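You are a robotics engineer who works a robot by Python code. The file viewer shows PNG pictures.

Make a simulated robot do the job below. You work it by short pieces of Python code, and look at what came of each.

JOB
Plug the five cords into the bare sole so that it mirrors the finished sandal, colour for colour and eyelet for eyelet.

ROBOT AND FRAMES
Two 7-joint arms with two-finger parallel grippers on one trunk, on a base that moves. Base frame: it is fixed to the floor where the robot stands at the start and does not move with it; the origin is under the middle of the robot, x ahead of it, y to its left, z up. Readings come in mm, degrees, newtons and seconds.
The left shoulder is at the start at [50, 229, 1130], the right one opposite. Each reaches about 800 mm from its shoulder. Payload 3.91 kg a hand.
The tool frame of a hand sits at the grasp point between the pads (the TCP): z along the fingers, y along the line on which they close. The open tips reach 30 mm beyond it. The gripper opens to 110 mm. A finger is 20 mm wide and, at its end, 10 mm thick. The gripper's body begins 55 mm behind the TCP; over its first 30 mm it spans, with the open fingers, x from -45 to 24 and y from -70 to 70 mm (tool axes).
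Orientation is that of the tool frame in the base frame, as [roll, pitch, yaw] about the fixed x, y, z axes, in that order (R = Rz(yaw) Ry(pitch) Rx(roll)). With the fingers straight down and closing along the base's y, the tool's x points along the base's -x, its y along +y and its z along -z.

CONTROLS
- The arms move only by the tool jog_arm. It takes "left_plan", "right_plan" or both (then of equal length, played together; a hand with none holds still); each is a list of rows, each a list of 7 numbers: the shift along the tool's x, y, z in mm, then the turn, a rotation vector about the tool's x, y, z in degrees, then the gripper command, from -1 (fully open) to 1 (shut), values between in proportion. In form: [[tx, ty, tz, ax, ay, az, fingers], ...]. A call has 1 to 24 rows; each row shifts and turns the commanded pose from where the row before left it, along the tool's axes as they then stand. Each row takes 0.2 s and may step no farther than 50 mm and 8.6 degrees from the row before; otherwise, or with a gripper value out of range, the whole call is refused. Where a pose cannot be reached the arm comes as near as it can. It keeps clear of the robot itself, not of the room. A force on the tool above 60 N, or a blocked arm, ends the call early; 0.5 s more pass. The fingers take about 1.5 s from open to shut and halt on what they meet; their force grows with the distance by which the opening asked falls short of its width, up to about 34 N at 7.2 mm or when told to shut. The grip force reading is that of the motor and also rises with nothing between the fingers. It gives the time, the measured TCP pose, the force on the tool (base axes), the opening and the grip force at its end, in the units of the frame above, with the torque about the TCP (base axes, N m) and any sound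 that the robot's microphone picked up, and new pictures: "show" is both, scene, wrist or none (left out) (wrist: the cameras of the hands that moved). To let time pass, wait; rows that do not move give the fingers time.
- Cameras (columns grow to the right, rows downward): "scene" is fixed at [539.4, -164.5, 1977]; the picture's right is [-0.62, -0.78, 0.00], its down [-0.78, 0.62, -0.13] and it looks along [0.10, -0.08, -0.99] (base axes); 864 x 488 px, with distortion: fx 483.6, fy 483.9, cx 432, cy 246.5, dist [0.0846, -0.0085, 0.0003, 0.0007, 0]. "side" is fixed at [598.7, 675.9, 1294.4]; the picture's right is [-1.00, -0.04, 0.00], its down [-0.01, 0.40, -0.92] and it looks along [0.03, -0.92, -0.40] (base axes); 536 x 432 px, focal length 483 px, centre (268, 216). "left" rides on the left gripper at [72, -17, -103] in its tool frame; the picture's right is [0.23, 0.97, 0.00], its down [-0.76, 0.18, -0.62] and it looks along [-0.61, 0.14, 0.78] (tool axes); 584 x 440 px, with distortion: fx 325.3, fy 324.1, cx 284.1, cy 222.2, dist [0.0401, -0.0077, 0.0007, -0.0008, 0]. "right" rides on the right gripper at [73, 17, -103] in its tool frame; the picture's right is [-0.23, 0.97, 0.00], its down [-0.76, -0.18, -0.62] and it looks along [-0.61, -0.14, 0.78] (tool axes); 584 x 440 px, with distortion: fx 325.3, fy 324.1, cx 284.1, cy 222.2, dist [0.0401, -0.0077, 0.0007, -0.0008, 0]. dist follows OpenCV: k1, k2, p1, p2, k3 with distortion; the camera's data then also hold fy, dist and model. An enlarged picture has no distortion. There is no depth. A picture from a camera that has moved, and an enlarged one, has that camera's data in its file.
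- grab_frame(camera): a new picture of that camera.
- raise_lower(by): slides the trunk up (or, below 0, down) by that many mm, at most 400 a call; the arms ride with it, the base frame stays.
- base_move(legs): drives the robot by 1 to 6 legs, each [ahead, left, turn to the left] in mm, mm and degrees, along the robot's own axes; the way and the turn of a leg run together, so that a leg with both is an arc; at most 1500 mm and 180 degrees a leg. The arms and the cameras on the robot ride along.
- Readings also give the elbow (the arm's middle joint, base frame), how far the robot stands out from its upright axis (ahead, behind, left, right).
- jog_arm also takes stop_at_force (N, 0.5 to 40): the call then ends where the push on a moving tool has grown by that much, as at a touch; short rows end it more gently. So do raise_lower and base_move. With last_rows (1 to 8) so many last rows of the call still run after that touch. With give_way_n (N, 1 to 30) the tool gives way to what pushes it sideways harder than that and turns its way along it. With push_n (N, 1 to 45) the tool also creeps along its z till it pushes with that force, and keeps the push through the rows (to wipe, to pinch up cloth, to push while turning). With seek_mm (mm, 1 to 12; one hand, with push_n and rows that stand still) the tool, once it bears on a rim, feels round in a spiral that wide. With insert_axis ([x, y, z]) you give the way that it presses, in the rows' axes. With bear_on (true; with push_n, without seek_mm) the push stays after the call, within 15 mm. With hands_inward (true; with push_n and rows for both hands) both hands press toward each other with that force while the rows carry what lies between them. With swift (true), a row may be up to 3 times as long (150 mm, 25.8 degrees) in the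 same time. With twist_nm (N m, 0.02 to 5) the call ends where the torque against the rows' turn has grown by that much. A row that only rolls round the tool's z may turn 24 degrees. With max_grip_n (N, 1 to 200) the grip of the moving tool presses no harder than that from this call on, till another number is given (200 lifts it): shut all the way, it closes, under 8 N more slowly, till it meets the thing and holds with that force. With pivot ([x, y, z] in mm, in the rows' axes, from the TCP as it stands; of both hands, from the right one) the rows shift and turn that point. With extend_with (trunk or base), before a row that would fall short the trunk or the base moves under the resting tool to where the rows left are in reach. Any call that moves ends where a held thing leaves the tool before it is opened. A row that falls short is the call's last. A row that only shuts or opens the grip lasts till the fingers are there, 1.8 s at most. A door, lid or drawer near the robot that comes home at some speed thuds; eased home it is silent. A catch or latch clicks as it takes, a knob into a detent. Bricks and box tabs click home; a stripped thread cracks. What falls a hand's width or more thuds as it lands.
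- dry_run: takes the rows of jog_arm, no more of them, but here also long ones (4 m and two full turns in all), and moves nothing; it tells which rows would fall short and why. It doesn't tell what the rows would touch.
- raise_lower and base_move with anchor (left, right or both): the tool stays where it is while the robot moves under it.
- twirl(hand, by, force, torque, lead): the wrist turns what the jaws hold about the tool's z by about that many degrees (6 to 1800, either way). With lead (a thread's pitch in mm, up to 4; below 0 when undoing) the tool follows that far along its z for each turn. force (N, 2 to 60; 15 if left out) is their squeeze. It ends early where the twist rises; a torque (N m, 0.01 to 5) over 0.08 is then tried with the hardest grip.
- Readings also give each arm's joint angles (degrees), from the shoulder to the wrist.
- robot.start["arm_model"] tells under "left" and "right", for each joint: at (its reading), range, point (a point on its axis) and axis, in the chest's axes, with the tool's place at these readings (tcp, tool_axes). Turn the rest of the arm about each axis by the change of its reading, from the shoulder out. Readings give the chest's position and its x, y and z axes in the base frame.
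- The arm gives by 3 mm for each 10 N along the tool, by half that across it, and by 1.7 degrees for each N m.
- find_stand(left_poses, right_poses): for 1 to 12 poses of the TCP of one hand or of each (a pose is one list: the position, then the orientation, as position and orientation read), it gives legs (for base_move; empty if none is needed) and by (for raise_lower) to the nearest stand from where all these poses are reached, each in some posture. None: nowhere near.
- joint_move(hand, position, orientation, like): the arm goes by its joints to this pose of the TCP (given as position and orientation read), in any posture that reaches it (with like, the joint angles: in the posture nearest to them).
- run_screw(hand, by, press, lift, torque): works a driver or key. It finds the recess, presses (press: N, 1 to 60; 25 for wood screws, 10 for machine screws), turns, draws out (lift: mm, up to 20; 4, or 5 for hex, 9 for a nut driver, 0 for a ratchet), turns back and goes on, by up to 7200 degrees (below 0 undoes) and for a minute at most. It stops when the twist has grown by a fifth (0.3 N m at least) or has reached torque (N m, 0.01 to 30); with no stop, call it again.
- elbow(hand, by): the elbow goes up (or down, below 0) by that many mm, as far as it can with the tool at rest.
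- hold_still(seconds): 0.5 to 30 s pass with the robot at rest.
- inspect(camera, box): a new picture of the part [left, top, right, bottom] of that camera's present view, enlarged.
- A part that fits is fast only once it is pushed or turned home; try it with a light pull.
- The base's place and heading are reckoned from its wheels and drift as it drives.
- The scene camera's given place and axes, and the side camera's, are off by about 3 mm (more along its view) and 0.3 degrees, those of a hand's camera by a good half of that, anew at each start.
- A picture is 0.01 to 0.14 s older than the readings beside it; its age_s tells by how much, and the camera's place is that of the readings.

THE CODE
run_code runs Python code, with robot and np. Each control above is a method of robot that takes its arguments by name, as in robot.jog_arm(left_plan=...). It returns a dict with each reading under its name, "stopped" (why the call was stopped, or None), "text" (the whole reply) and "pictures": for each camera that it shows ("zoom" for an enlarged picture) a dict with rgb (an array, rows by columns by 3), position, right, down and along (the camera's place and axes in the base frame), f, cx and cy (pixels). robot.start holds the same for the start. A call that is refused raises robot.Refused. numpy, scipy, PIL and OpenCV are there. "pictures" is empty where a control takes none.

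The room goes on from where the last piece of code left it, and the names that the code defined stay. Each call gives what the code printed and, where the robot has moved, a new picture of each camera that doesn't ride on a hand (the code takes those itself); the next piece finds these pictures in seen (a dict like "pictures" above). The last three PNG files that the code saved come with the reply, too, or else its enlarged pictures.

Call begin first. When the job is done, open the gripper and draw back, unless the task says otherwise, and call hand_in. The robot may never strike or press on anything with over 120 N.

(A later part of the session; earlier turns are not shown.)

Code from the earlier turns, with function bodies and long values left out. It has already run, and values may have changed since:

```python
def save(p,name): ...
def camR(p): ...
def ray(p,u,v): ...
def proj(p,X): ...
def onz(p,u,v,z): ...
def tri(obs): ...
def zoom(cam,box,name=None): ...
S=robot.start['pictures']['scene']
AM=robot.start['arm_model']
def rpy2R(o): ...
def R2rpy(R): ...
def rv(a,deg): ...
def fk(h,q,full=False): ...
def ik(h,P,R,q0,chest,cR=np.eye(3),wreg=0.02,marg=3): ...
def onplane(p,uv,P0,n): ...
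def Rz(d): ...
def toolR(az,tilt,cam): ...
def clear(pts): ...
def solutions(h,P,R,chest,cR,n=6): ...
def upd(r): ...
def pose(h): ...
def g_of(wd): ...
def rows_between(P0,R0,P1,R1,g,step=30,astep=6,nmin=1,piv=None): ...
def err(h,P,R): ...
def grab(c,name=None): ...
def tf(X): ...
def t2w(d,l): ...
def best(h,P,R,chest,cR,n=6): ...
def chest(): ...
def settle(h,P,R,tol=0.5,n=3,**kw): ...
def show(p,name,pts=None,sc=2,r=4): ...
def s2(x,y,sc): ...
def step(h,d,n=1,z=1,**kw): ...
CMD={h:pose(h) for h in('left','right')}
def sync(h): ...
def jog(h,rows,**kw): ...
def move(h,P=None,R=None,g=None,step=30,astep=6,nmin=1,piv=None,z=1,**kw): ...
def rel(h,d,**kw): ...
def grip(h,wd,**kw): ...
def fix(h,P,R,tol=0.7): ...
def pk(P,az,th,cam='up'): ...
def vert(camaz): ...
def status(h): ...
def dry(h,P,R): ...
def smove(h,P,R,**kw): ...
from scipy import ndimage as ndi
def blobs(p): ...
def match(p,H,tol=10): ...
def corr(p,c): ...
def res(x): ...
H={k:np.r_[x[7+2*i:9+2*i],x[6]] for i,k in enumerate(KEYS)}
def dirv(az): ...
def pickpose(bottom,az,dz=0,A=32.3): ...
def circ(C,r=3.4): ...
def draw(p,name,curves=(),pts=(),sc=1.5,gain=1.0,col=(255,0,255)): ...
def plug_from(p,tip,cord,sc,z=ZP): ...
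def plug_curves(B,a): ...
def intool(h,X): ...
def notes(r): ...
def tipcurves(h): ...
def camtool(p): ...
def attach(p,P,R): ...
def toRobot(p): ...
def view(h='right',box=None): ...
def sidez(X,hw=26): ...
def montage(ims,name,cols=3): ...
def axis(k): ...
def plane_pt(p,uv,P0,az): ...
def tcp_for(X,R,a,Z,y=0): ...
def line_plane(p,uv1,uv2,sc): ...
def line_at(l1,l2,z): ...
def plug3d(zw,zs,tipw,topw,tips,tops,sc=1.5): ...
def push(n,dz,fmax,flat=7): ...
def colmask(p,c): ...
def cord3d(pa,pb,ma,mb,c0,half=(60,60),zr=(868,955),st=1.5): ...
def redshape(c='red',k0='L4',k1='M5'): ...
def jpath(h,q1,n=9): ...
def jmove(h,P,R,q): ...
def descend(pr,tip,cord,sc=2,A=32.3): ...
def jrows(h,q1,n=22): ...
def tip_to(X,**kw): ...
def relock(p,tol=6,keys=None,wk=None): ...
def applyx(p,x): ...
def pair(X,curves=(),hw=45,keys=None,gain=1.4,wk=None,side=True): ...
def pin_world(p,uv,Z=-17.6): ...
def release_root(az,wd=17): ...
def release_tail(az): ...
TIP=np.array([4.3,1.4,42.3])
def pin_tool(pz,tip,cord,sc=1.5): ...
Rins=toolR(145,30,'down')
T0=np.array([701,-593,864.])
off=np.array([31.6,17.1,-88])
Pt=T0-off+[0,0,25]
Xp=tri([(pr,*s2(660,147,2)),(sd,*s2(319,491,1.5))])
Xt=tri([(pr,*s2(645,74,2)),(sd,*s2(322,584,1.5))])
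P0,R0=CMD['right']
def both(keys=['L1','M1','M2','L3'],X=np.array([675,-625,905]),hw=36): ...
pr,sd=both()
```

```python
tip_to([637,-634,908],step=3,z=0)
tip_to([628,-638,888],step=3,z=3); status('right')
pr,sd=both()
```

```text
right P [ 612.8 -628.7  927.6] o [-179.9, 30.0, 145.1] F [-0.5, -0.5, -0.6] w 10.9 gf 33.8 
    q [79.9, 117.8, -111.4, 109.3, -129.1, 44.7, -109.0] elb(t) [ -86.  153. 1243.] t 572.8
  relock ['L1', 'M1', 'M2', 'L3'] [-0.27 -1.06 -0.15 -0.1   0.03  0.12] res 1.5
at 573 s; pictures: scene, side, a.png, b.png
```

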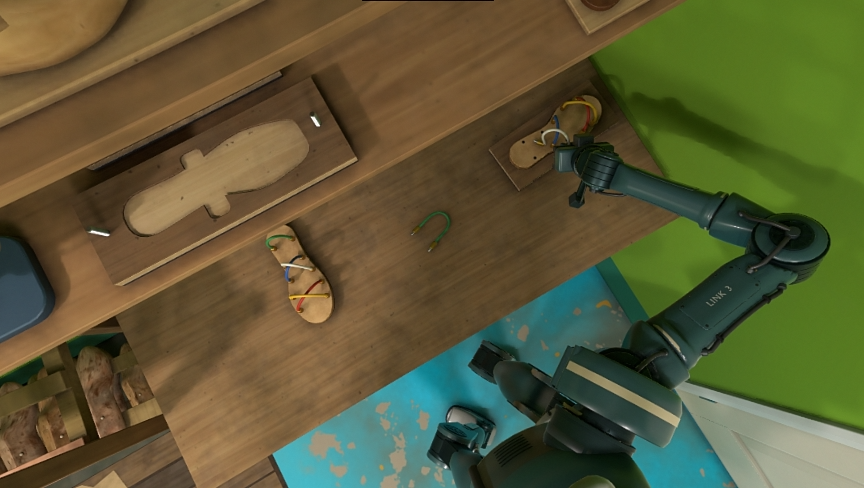

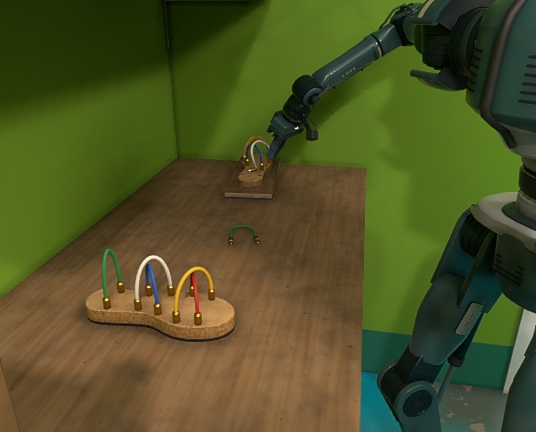

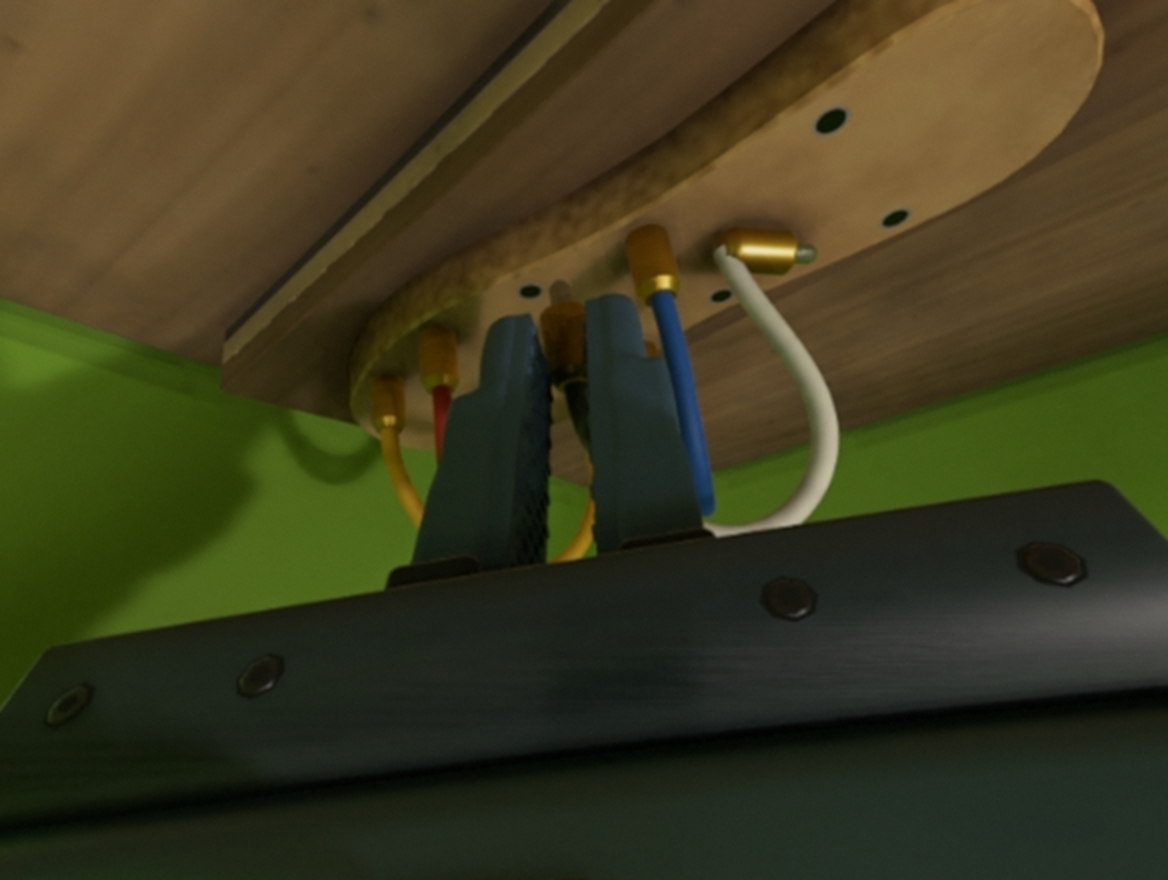

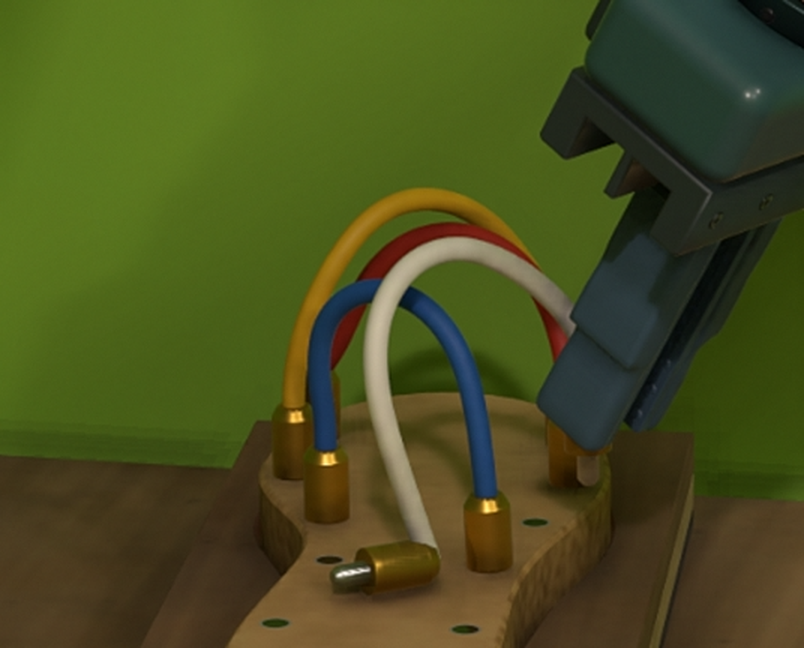

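```python
tip_to([631,-652,880],step=3,z=0)
tip_to(H['L3']+[0,0,10],step=3,z=3); status('right')
pw,zw,zs=pair(H['L3']+[0,0,10],curves=axis('L3'),keys=['L1','M1','L3','M2'],wk='L3')
sd=sidez(np.array([675,-625,905]),36); show(sd,'c.png',sc=1.5)
```

```text
right P [ 628.1 -653.8  912. ] o [-179.9, 30.0, 145.1] F [-0.8, 0.2, -0.8] w 10.9 gf 33.7 
    q [80.9, 114.6, -114.0, 101.2, -125.8, 40.1, -113.0] elb(t) [ -71.  155. 1239.] t 576.5
  relock ['L3', 'M2'] [ 0.01 -1.79 -0.69 -0.06  0.06 -0.07] res 0.9
at 577 s; pictures: scene, side, a.png, b.png, c.png
```

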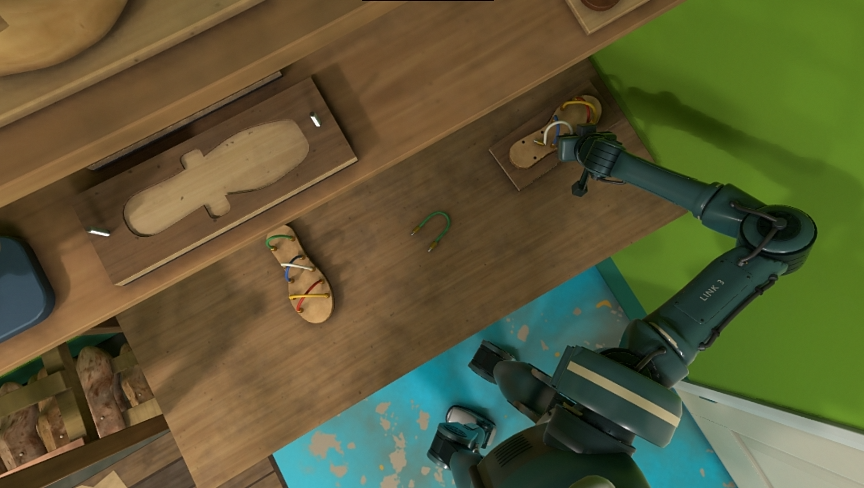

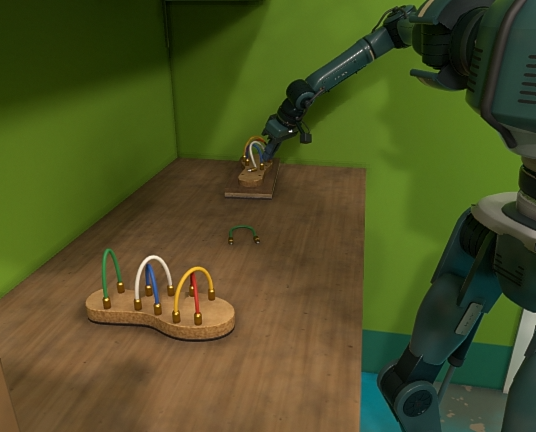

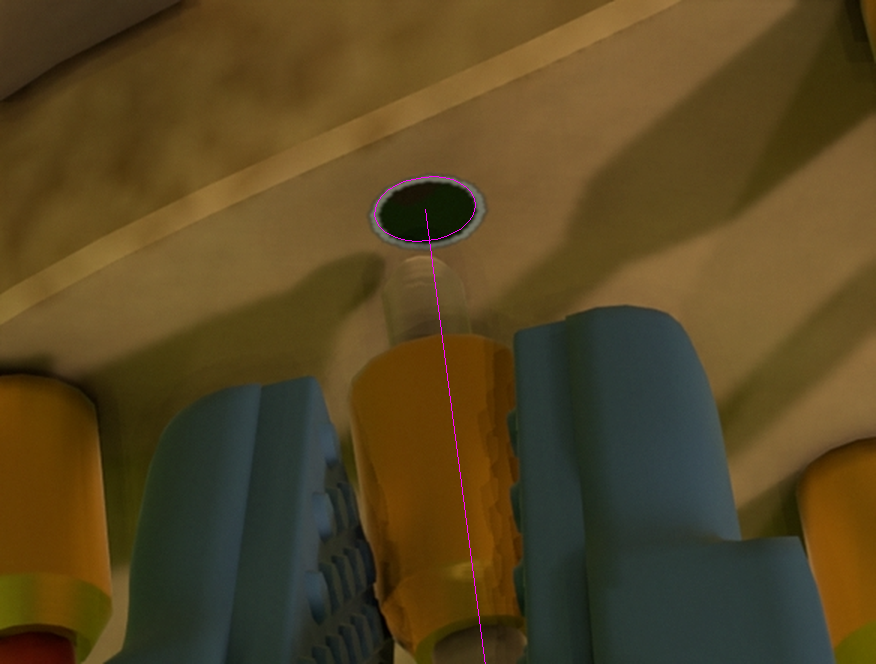

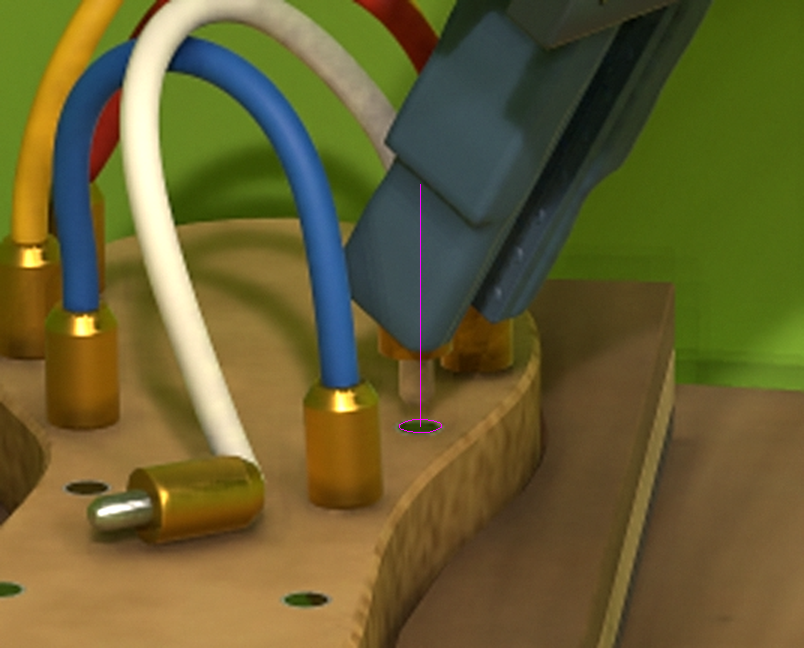

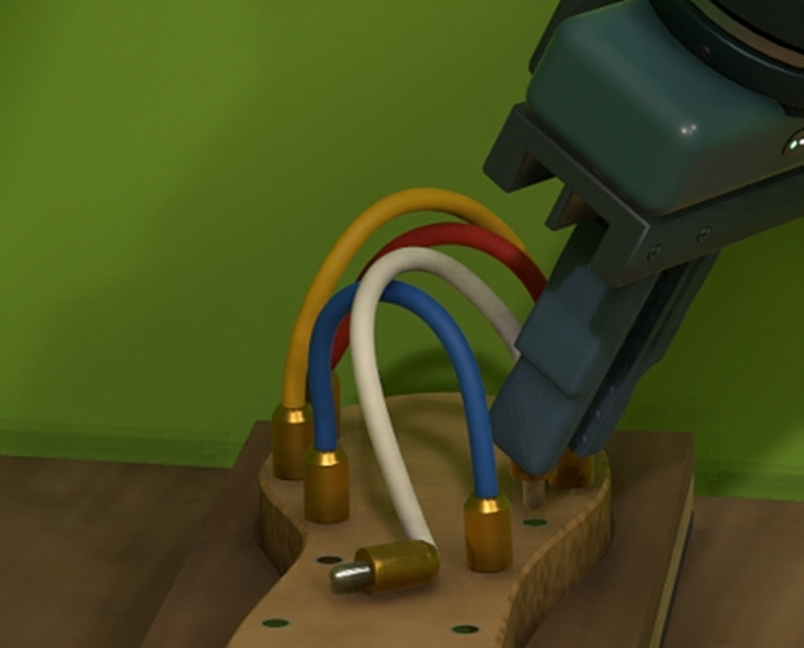

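```python
rel('right',[-0.6,1.3,0],step=1,z=2)
push(4,2,5)
pw,zw,zs=pair(H['L3']+[0,0,10],curves=axis('L3'),keys=['L1','M1','M2'])
```

```text
0 cmd z 910.8 [628.8, -653.7, 911.0] [-0.5, -0.1, -1.2] w 10.9
1 cmd z 908.8 [630.0, -653.4, 908.1] [0.4, -0.1, -0.3] w 10.9
2 cmd z 906.8 [628.9, -653.3, 908.2] [0.7, -1.3, 1.8] w 10.9
3 cmd z 904.8 [628.1, -653.0, 905.2] [0.0, 0.0, 5.2] w 10.9
  relock ['L1', 'M1'] [-0.25 -1.32 -0.13 -0.04 -0.    0.12] res 1.6
at 581 s; pictures: scene, side, a.png, b.png
```

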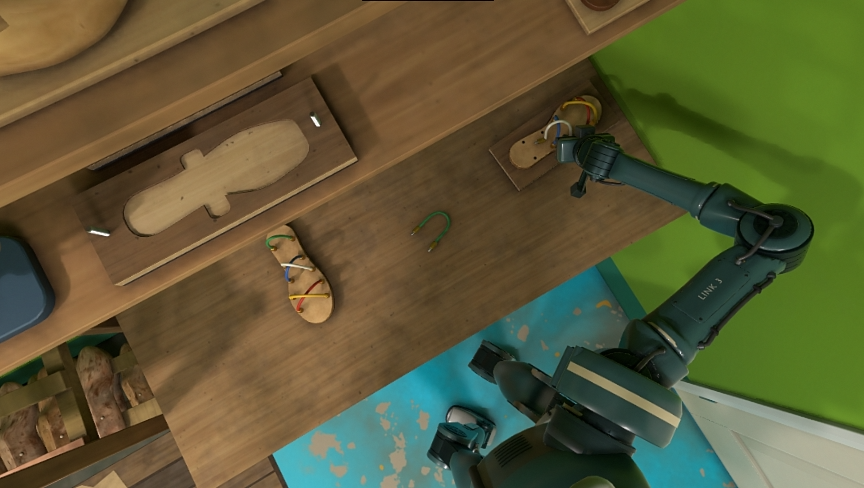

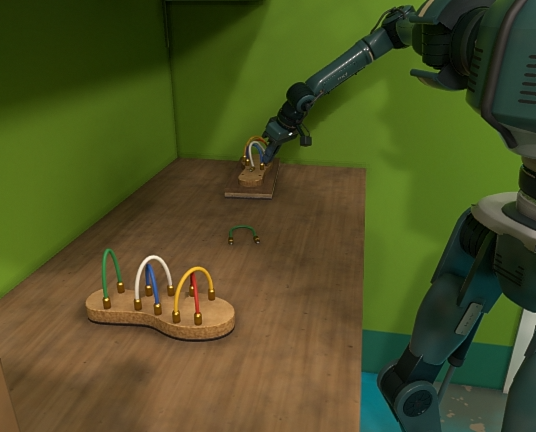

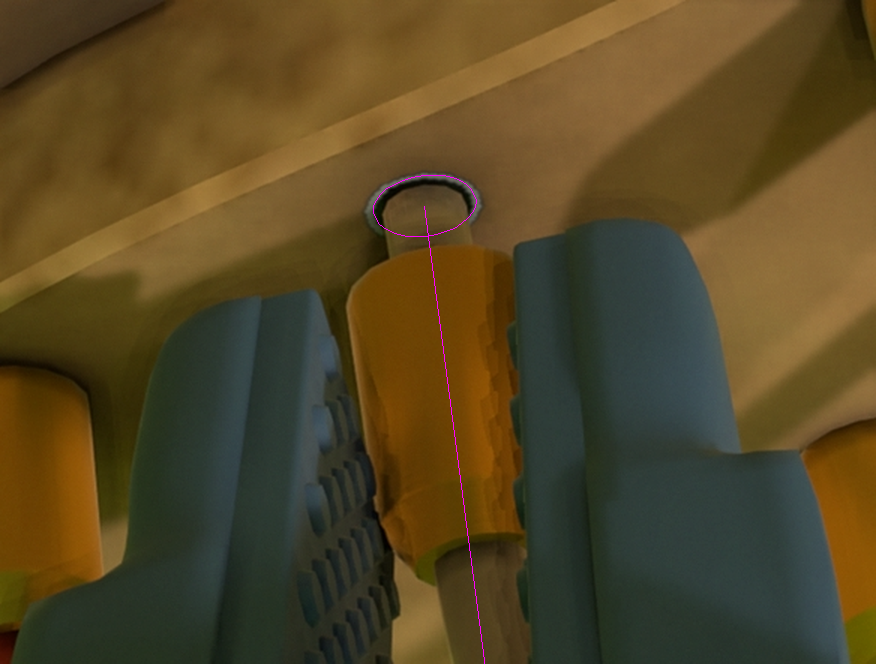

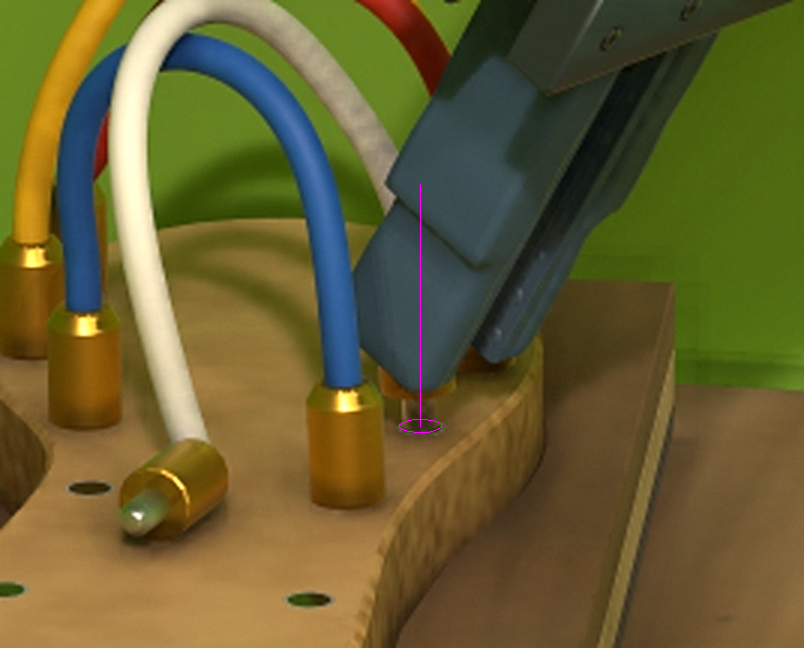

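```python
s=push(8,1.5,18); print(s)
if s: push(2,1.5,14)
pw,zw,zs=pair(H['L3']+[0,0,10],curves=axis('L3'),keys=['L1','M1','M2'])
```

```text
0 cmd z 903.3 [628.0, -652.9, 904.7] [0.3, -1.2, 5.6] w 10.9
1 cmd z 901.8 [628.1, -652.9, 904.9] [0.9, -0.1, 5.7] w 10.9
2 cmd z 900.3 [628.7, -653.0, 903.9] [1.0, -0.5, 9.3] w 10.9
3 cmd z 898.8 [628.6, -653.0, 903.7] [0.5, -1.3, 10.8] w 10.9
4 cmd z 897.3 [628.9, -653.7, 904.2] [-0.1, -0.5, 13.3] w 10.9
  >> heard: snap
5 cmd z 895.8 [627.6, -653.3, 900.5] [1.1, -1.5, 10.1] w 10.9
True
0 cmd z 894.3 [626.6, -653.9, 900.2] [-0.4, -1.5, 11.3] w 10.9
1 cmd z 892.8 [626.4, -653.7, 900.0] [-0.3, -2.0, 14.4] w 10.9
  relock ['M1'] [ 0.02 -1.11  0.15 -0.03 -0.01 -0.05] res 0.1
at 589 s; pictures: scene, side, a.png, b.png
```

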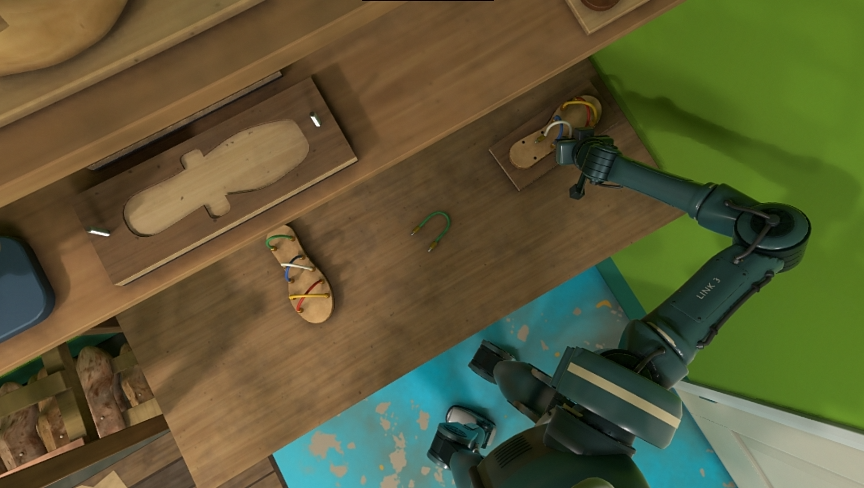

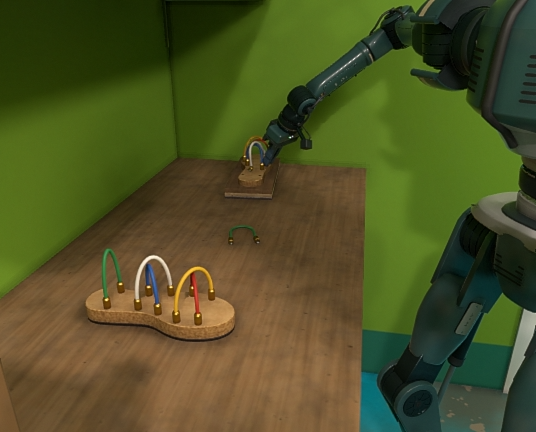

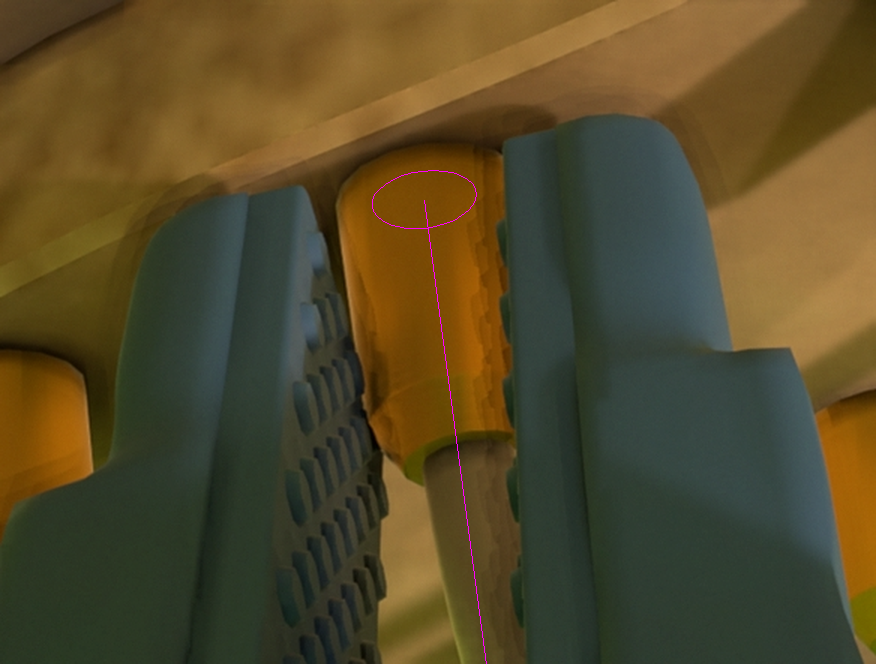

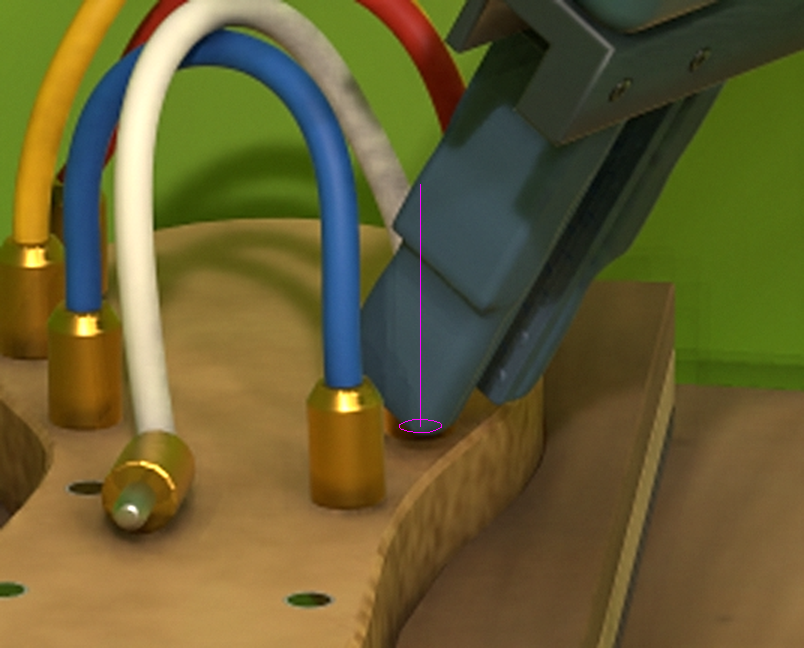

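```python
release_root(145)
pr=relock(view(),keys=['L1','M1','M2']); show(pr,'a.png',sc=2)
sd=sidez(np.array([675,-640,905]),30); show(sd,'b.png',sc=1.5)
uv=proj(toRobot(S),np.array([675,-640,890])); pt=view('scene',[uv[0]-45,uv[1]-30,uv[0]+45,uv[1]+30]); show(pt,'c.png',sc=1.5)
```

```text
pull [628.5, -653.4, 904.1] [1.6, -0.7, -1.7]
right P [ 595.5 -628.8  956.3] o [-180.0, 30.1, 144.9] F [0.5, -0.3, 0.7] w 16.6 gf 0.0 
    q [80.7, 123.6, -108.3, 113.9, -126.9, 47.7, -113.4] elb(t) [-118.  149. 1252.] t 596.1
  relock ['L1', 'M1'] [ 0.06 -0.77  0.38 -0.04 -0.02  0.03] res 0.9
at 596 s; pictures: scene, side, a.png, b.png, c.png
```

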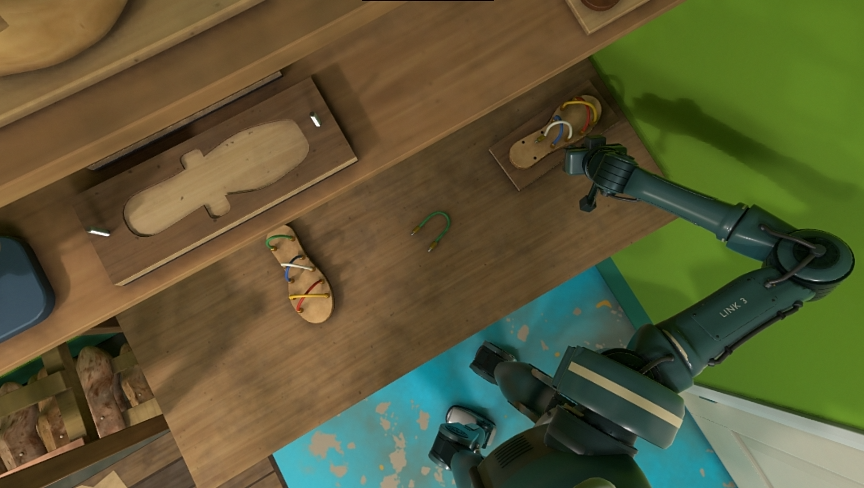

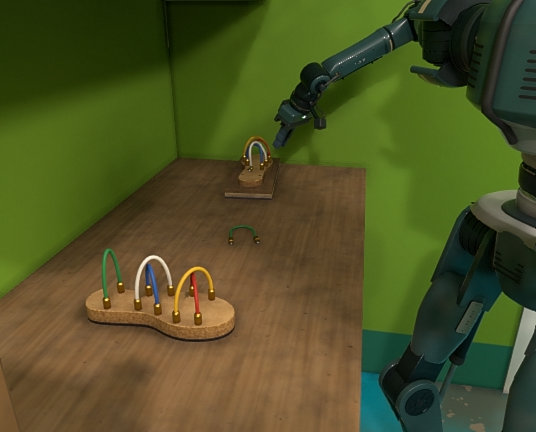

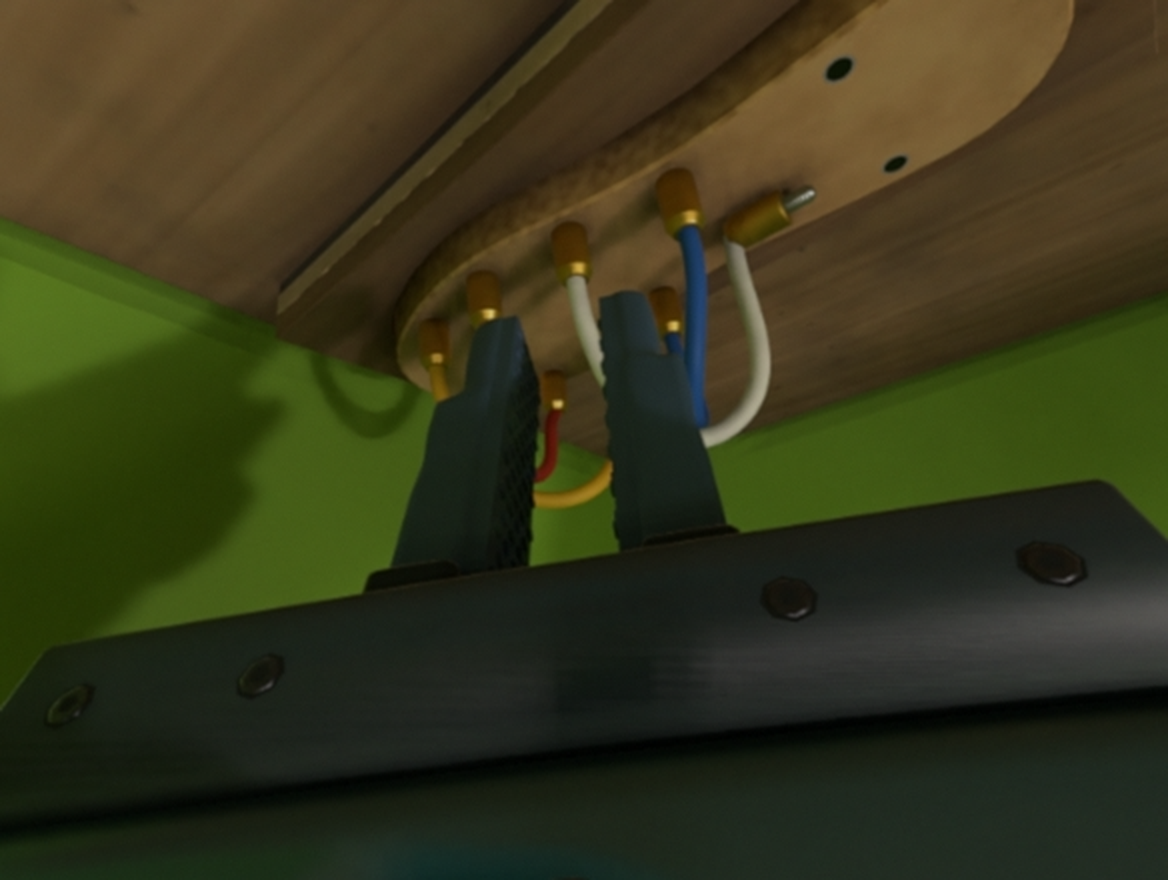

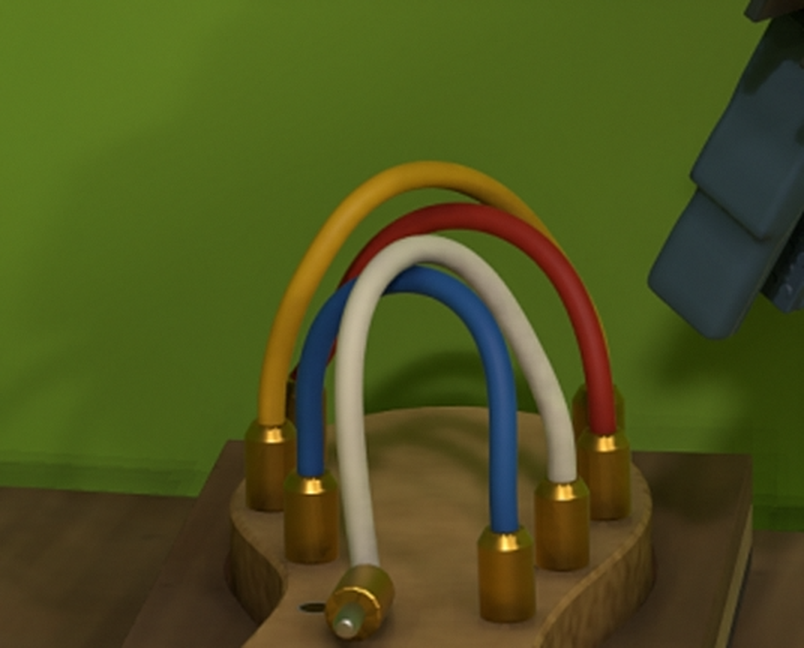

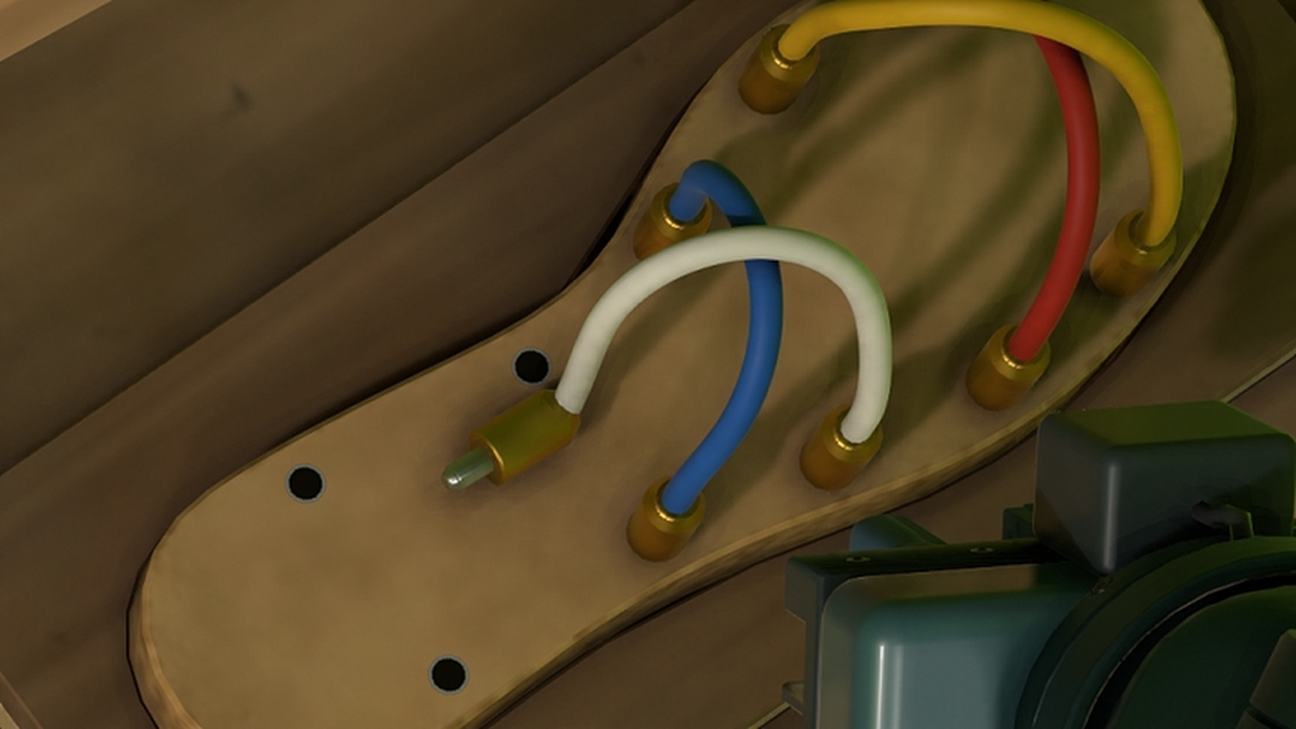

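```python
piv=tri([(pr,*s2(733,240,2)),(pt,*s2(568,405,1.5)),(sd,*s2(364,570,1.5))]); print('cord at plug',piv)
tip=tri([(pr,*s2(814,191,2)),(pt,*s2(447,480,1.5)),(sd,*s2(347,627,1.5))]); print('tip',tip)
print(AM['right']['range'])
ch,cR=chest(); print(ch)
G=np.array([682,-629,876.5])
for phi,cam in [(-20,'down'),(-6,'down'),(10,'down'),(25,'down'),(-6,'up'),(110,'down')]:
    R=toolR(phi,30,cam); P=G+16.3*dirv(phi)+[0,0,25.1]
    s=best('right',P,R,ch,cR,8)
    print(phi,cam,[(round(a[0],1),round(a[1],1),np.round(a[2]).tolist()) for a in s[:3]])
```

```text
cord at plug (array([ 683.03, -628.59,  872.4 ]), [0.83, 0.62, 1.36])
tip (array([ 686.23, -601.55,  869.73]), [0.29, 0.21, 0.12])
[[-66.0, 170.0], [-23.0, 147.0], [-147.0, 147.0], [2.0, 144.0], [-164.0, 164.0], [-115.0, 115.0], [-172.0, 172.0]]
[ 152.7 -121.1 1235.4]
-20 down []
-6 down []
10 down [(np.float64(16.5), np.float64(172.3), [72.0, 43.0, 122.0, 18.0, 53.0, 91.0, -47.0]), (np.float64(16.3), np.float64(180.0), [68.0, 42.0, 105.0, 18.0, -107.0, -95.0, 132.0])]
25 down [(np.float64(21.7), np.float64(152.9), [81.0, 34.0, 125.0, 39.0, 41.0, 77.0, -63.0]), (np.float64(20.7), np.float64(163.5), [61.0, 68.0, -84.0, 39.0, -96.0, 94.0, -31.0]), (np.float64(18.4), np.float64(148.5), [82.0, 35.0, 129.0, 39.0, 37.0, 76.0, -62.0])]
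-6 up []
110 down [(np.float64(50.6), np.float64(196.5), [7.0, 96.0, -46.0, 93.0, 59.0, -58.0, 114.0]), (np.float64(40.3), np.float64(196.3), [46.0, 94.0, -81.0, 93.0, -124.0, 61.0, -69.0]), (np.float64(31.1), np.float64(192.3), [83.0, 95.0, -116.0, 93.0, 54.0, -63.0, 109.0])]
at 596 s; pictures: none, as the robot has not moved
```

```python
for c in ['white','blue']:
    try:
        C=cord3d(sd,pt,colmask(sd,c),colmask(pt,c),np.array([672,-645.]))
        for z0 in range(872,950,8):
            for sgn,m0 in [('out',C[:,0]>672),('in',C[:,0]<=672)]:
                m=m0&(C[:,2]>=z0)&(C[:,2]<z0+8)
                if m.any(): print(c,sgn,C[m].mean(0),m.sum())
    except Exception as e: print(c,e)
```

```text
white cannot access local variable 'm' where it is not associated with a value
blue out [ 697.5  -668.67  886.  ] 9
blue in [ 655.03 -633.26  885.53] 35
blue out [ 697.5  -667.75  892.  ] 12
blue in [ 654.82 -631.61  892.11] 66
blue out [ 697.5  -664.71  898.86] 7
blue in [ 654.7  -631.45  899.5 ] 64
blue out [ 696.   -660.5   907.75] 6
blue in [ 654.68 -631.05  907.43] 66
blue out [ 693.95 -656.05  915.73] 11
blue in [ 655.98 -634.34  915.68] 28
blue out [ 691.5 -648.   923.5] 1
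blue in [ 659.37 -638.71  923.56] 26
blue in [ 666.17 -644.5   929.17] 18
at 596 s; pictures: none, as the robot has not moved
```

```python
_colmask=colmask
def colmask(p,c):
    if c!='white': return _colmask(p,c)
    im=p['rgb'].astype(float); r,g,b=im[...,0],im[...,1],im[...,2]
    m=(b>0.62*r)&(b<1.05*r)&(g>0.8*r)&(g<1.2*r)&(r>85)
    return ndi.binary_opening(m,iterations=3)
C=cord3d(sd,pt,colmask(sd,'white'),colmask(pt,'white'),np.array([672,-645.]))
for sgn,m0 in [('out',C[:,0]>670),('in',C[:,0]<=670)]:
    for z0 in range(872,950,6):
        m=m0&(C[:,2]>=z0)&(C[:,2]<z0+6)
        if m.any(): print(sgn,C[m].mean(0),m.sum())
for phi,tl in [(42,12),(50,12)]:
    R=toolR(phi,tl,'down'); P=np.array([683,-629,878])-30*R[:,2]
    print(phi,[(round(a[0],1),round(a[1],1),np.round(a[2]).tolist()) for a in best('right',P,R,ch,cR,8)[:3]])
    print(dry('right',P+[0,0,90],R))
```

```text
out [ 687.17 -661.5   874.99] 35
out [ 686.35 -647.35  880.54] 53
out [ 687.09 -648.16  886.91] 48
out [ 687.4  -644.84  892.96] 64
out [ 687.28 -640.64  898.83] 74
out [ 687.21 -639.43  904.76] 91
out [ 686.74 -635.5   910.6 ] 63
out [ 686.22 -632.6   916.83] 56
out [ 685.56 -632.14  922.48] 47
out [ 684.18 -631.01  928.68] 77
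out [ 680.24 -633.93  934.87] 97
out [ 679.88 -611.48  940.98] 20
out [ 676.14 -603.14  946.86] 21
in [ 643.5 -667.5  883. ] 1
in [ 643.5  -664.93  886.54] 14
in [ 644.   -664.21  892.93] 21
in [ 645.44 -664.24  898.88] 17
in [ 647.81 -664.78  904.75] 16
in [ 650.65 -664.62  911.04] 13
in [ 653.77 -664.15  917.04] 13
in [ 656.81 -662.81  922.94] 8
in [ 660.64 -660.86  928.43] 7
in [ 667.29 -656.14  934.43] 7
42 [(np.float64(32.9), np.float64(189.8), [6.0, 81.0, -21.0, 66.0, -100.0, 82.0, -39.0]), (np.float64(28.3), np.float64(194.3), [0.0, 77.0, -8.0, 66.0, -107.0, 87.0, -40.0]), (np.float64(41.2), np.float64(166.3), [75.0, 23.0, 103.0, 66.0, -92.0, -74.0, 73.0])]
True
50 [(np.float64(31.0), np.float64(197.1), [-4.0, 78.0, -7.0, 68.0, -106.0, 84.0, -46.0]), (np.float64(40.8), np.float64(185.7), [42.0, 87.0, -67.0, 68.0, -92.0, 74.0, -45.0]), (np.float64(42.0), np.float64(184.2), [61.0, 87.0, -88.0, 68.0, -90.0, 73.0, -45.0])]
True
at 596 s; pictures: scene, side
```

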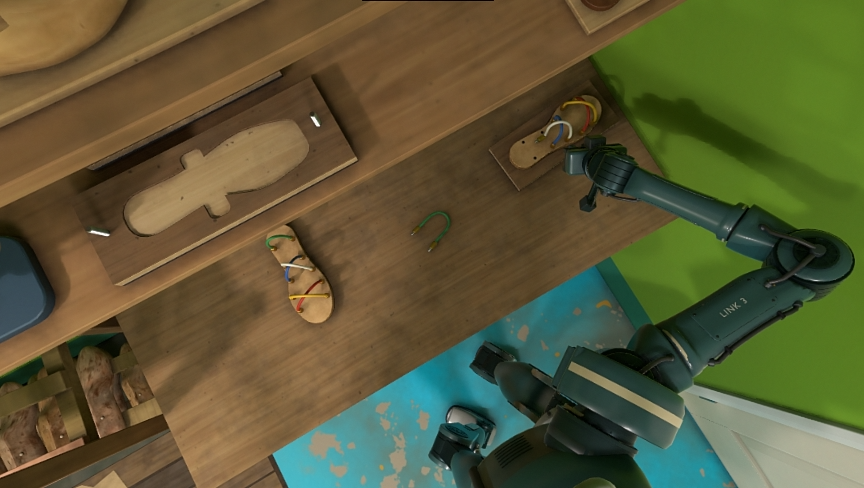

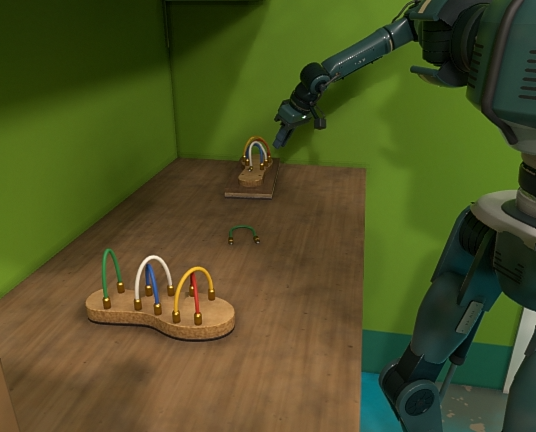

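```python
from scipy.interpolate import interp1d
def curve3d(p1,pts1,sc1,p2,pts2,sc2):
    pts2=np.array(pts2,float); t=np.linspace(0,len(pts2)-1,200); q=interp1d(np.arange(len(pts2)),pts2,axis=0,kind='quadratic')(t); out=[]
    for u in pts1:
        r=[tri([(p1,*s2(*u,sc1)),(p2,*s2(*v,sc2))]) for v in q]; i=int(np.argmin([a[1][0] for a in r])); out.append(r[i][0]); print(r[i])
    return np.array(out)
Cw=curve3d(pr,[(733,243),(742,275),(752,310),(760,350),(757,395),(738,425),(712,437)],2,sd,[(367,590),(364,570),(355,520),(351,450),(350,380),(358,320),(385,270),(420,248),(460,258)],1.5)
smove('right',[610,-610,1010],toolR(125,25,'down'),step=15,z=0,g=g_of(20)); status('right')
Rt=toolR(45,12,'down')
smove('right',[690,-615,1010],Rt,step=15,astep=6,z=2); status('right')
pr2=relock(view(),keys=['L1','M1','M2']); show(pr2,'a.png',pts=Cw,sc=2)
```

```text
(array([ 683.93, -629.56,  871.61]), [0.05, 0.05])
(array([ 685.86, -630.16,  883.28]), [0.03, 0.03])
(array([ 686.46, -630.1 ,  896.63]), [0.06, 0.06])
(array([ 686.7 , -630.93,  910.72]), [0.07, 0.07])
(array([ 684.98, -634.66,  925.41]), [0.03, 0.03])
(array([ 679.84, -640.36,  934.35]), [0.01, 0.01])
(array([ 675.96, -647.59,  936.29]), [0.02, 0.02])
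right P [ 610.3 -608.6 1011.1] o [-179.8, 24.7, 125.1] F [-0.2, 0.5, 0.0] w 19.5 gf 0.2 
    q [82.1, 117.8, -95.1, 114.4, -116.8, 72.3, -98.7] elb(t) [ -88.  153. 1249.] t 597.6
right P [ 690.3 -611.9 1010. ] o [-179.7, 12.4, 45.3] F [0.5, -0.8, -0.7] w 19.5 gf 0.0 
    q [81.7, 91.4, -89.0, 73.9, -95.4, 92.6, -39.5] elb(t) [  44.  205. 1232.] t 600.8
  relock ['L1', 'M2'] [-0.13 -0.21  0.35 -0.02  0.02  0.01] res 0.3
at 601 s; pictures: scene, side, a.png
```

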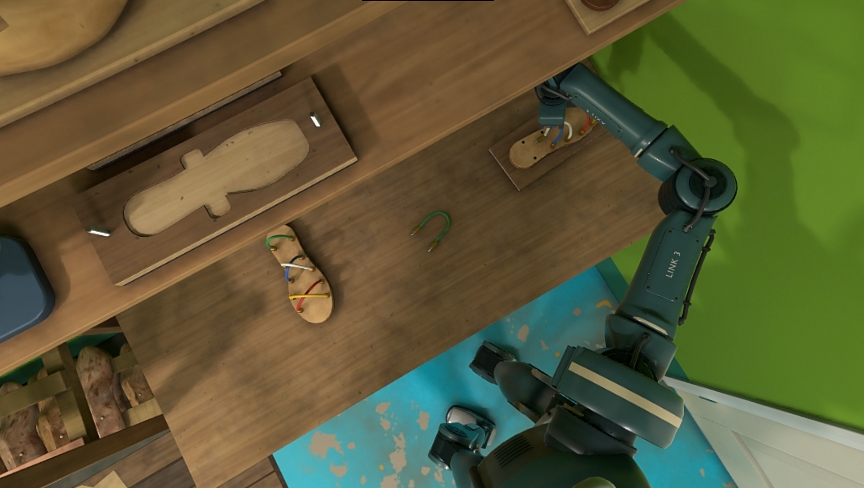

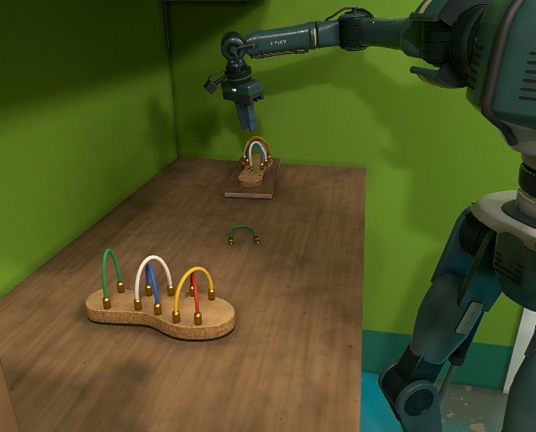

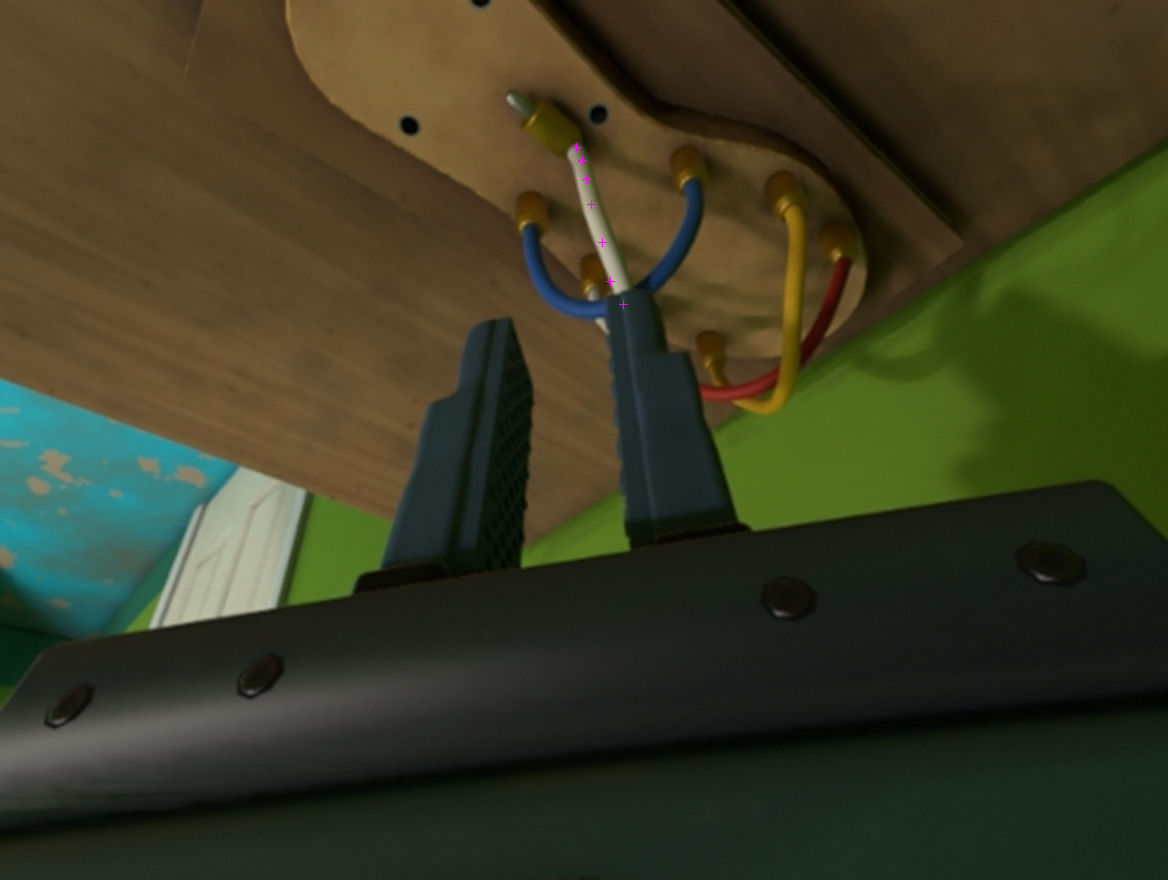

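```python
print('M3 leg'); Cb=curve3d(pr2,[(693,185),(694,215),(685,245),(665,274),(645,290)],2,sd,[(311,490),(311,440),(311,390),(320,340),(345,300),(390,280),(420,277)],1.5)
print('L2 leg'); Cb2=curve3d(pr2,[(530,230),(533,260),(546,287),(570,307),(595,312)],2,sd,[(504,540),(504,470),(503,400),(497,350),(475,305),(440,282),(410,277)],1.5)
c0=np.array([684.8,-630,0])
for X in np.r_[Cb,Cb2]: print(((X-c0)@dirv(45)).round(1),((X-c0)@dirv(315)).round(1),X[2].round())
```

```text
M3 leg
(array([ 697.56, -668.32,  881.49]), [0.02, 0.02])
(array([ 696.98, -664.68,  902.65]), [0.04, 0.04])
(array([ 693.25, -661.12,  917.2 ]), [0.01, 0.01])
(array([ 685.71, -657.74,  925.59]), [0.07, 0.07])
(array([ 679.5 , -654.28,  928.74]), [0.04, 0.04])
L2 leg
(array([ 654.5 , -628.07,  882.98]), [0.06, 0.06])
(array([ 654.57, -629.01,  900.77]), [0.06, 0.06])
(array([ 655.04, -633.62,  913.12]), [0.02, 0.02])
(array([ 657.71, -640.99,  921.79]), [0.01, 0.01])
(array([ 657.73, -651.27,  917.95]), [0.02, 0.02])
-18.1 36.1 881.0
-15.9 33.1 903.0
-16.0 28.0 917.0
-19.0 20.3 926.0
-20.9 13.4 929.0
-20.1 -22.8 883.0
-20.7 -22.1 901.0
-23.6 -18.5 913.0
-26.9 -11.4 922.0
-34.2 -4.1 918.0
at 601 s; pictures: none, as the robot has not moved
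```

```python
E=np.array([682.7,-632.1,878.4]); Pg=E-30*Rt[:,2]
smove('right',Pg-85*Rt[:,2],Rt,step=8,z=1,g=g_of(18))
smove('right',Pg-12*Rt[:,2],Rt,step=5,z=2,stop_at_force=2); status('right')
pw,zw,zs=pair(np.array([684.5,-630,882]),curves=axis('M2')+[Cw],keys=['L1','M1','M2'])
```

```text
right P [ 688.6 -623.8  917.7] o [-179.7, 12.4, 45.3] F [0.9, -0.1, 1.1] w 18.3 gf 0.0 
    q [70.7, 86.9, -95.7, 67.1, -89.4, 75.9, -41.1] elb(t) [  65.  218. 1220.] t 605.5
  relock ['L1', 'M1', 'M2'] [ 0.58 -0.68 -1.42 -0.01 -0.06  0.07] res 0.9
at 606 s; pictures: scene, side, a.png, b.png
```

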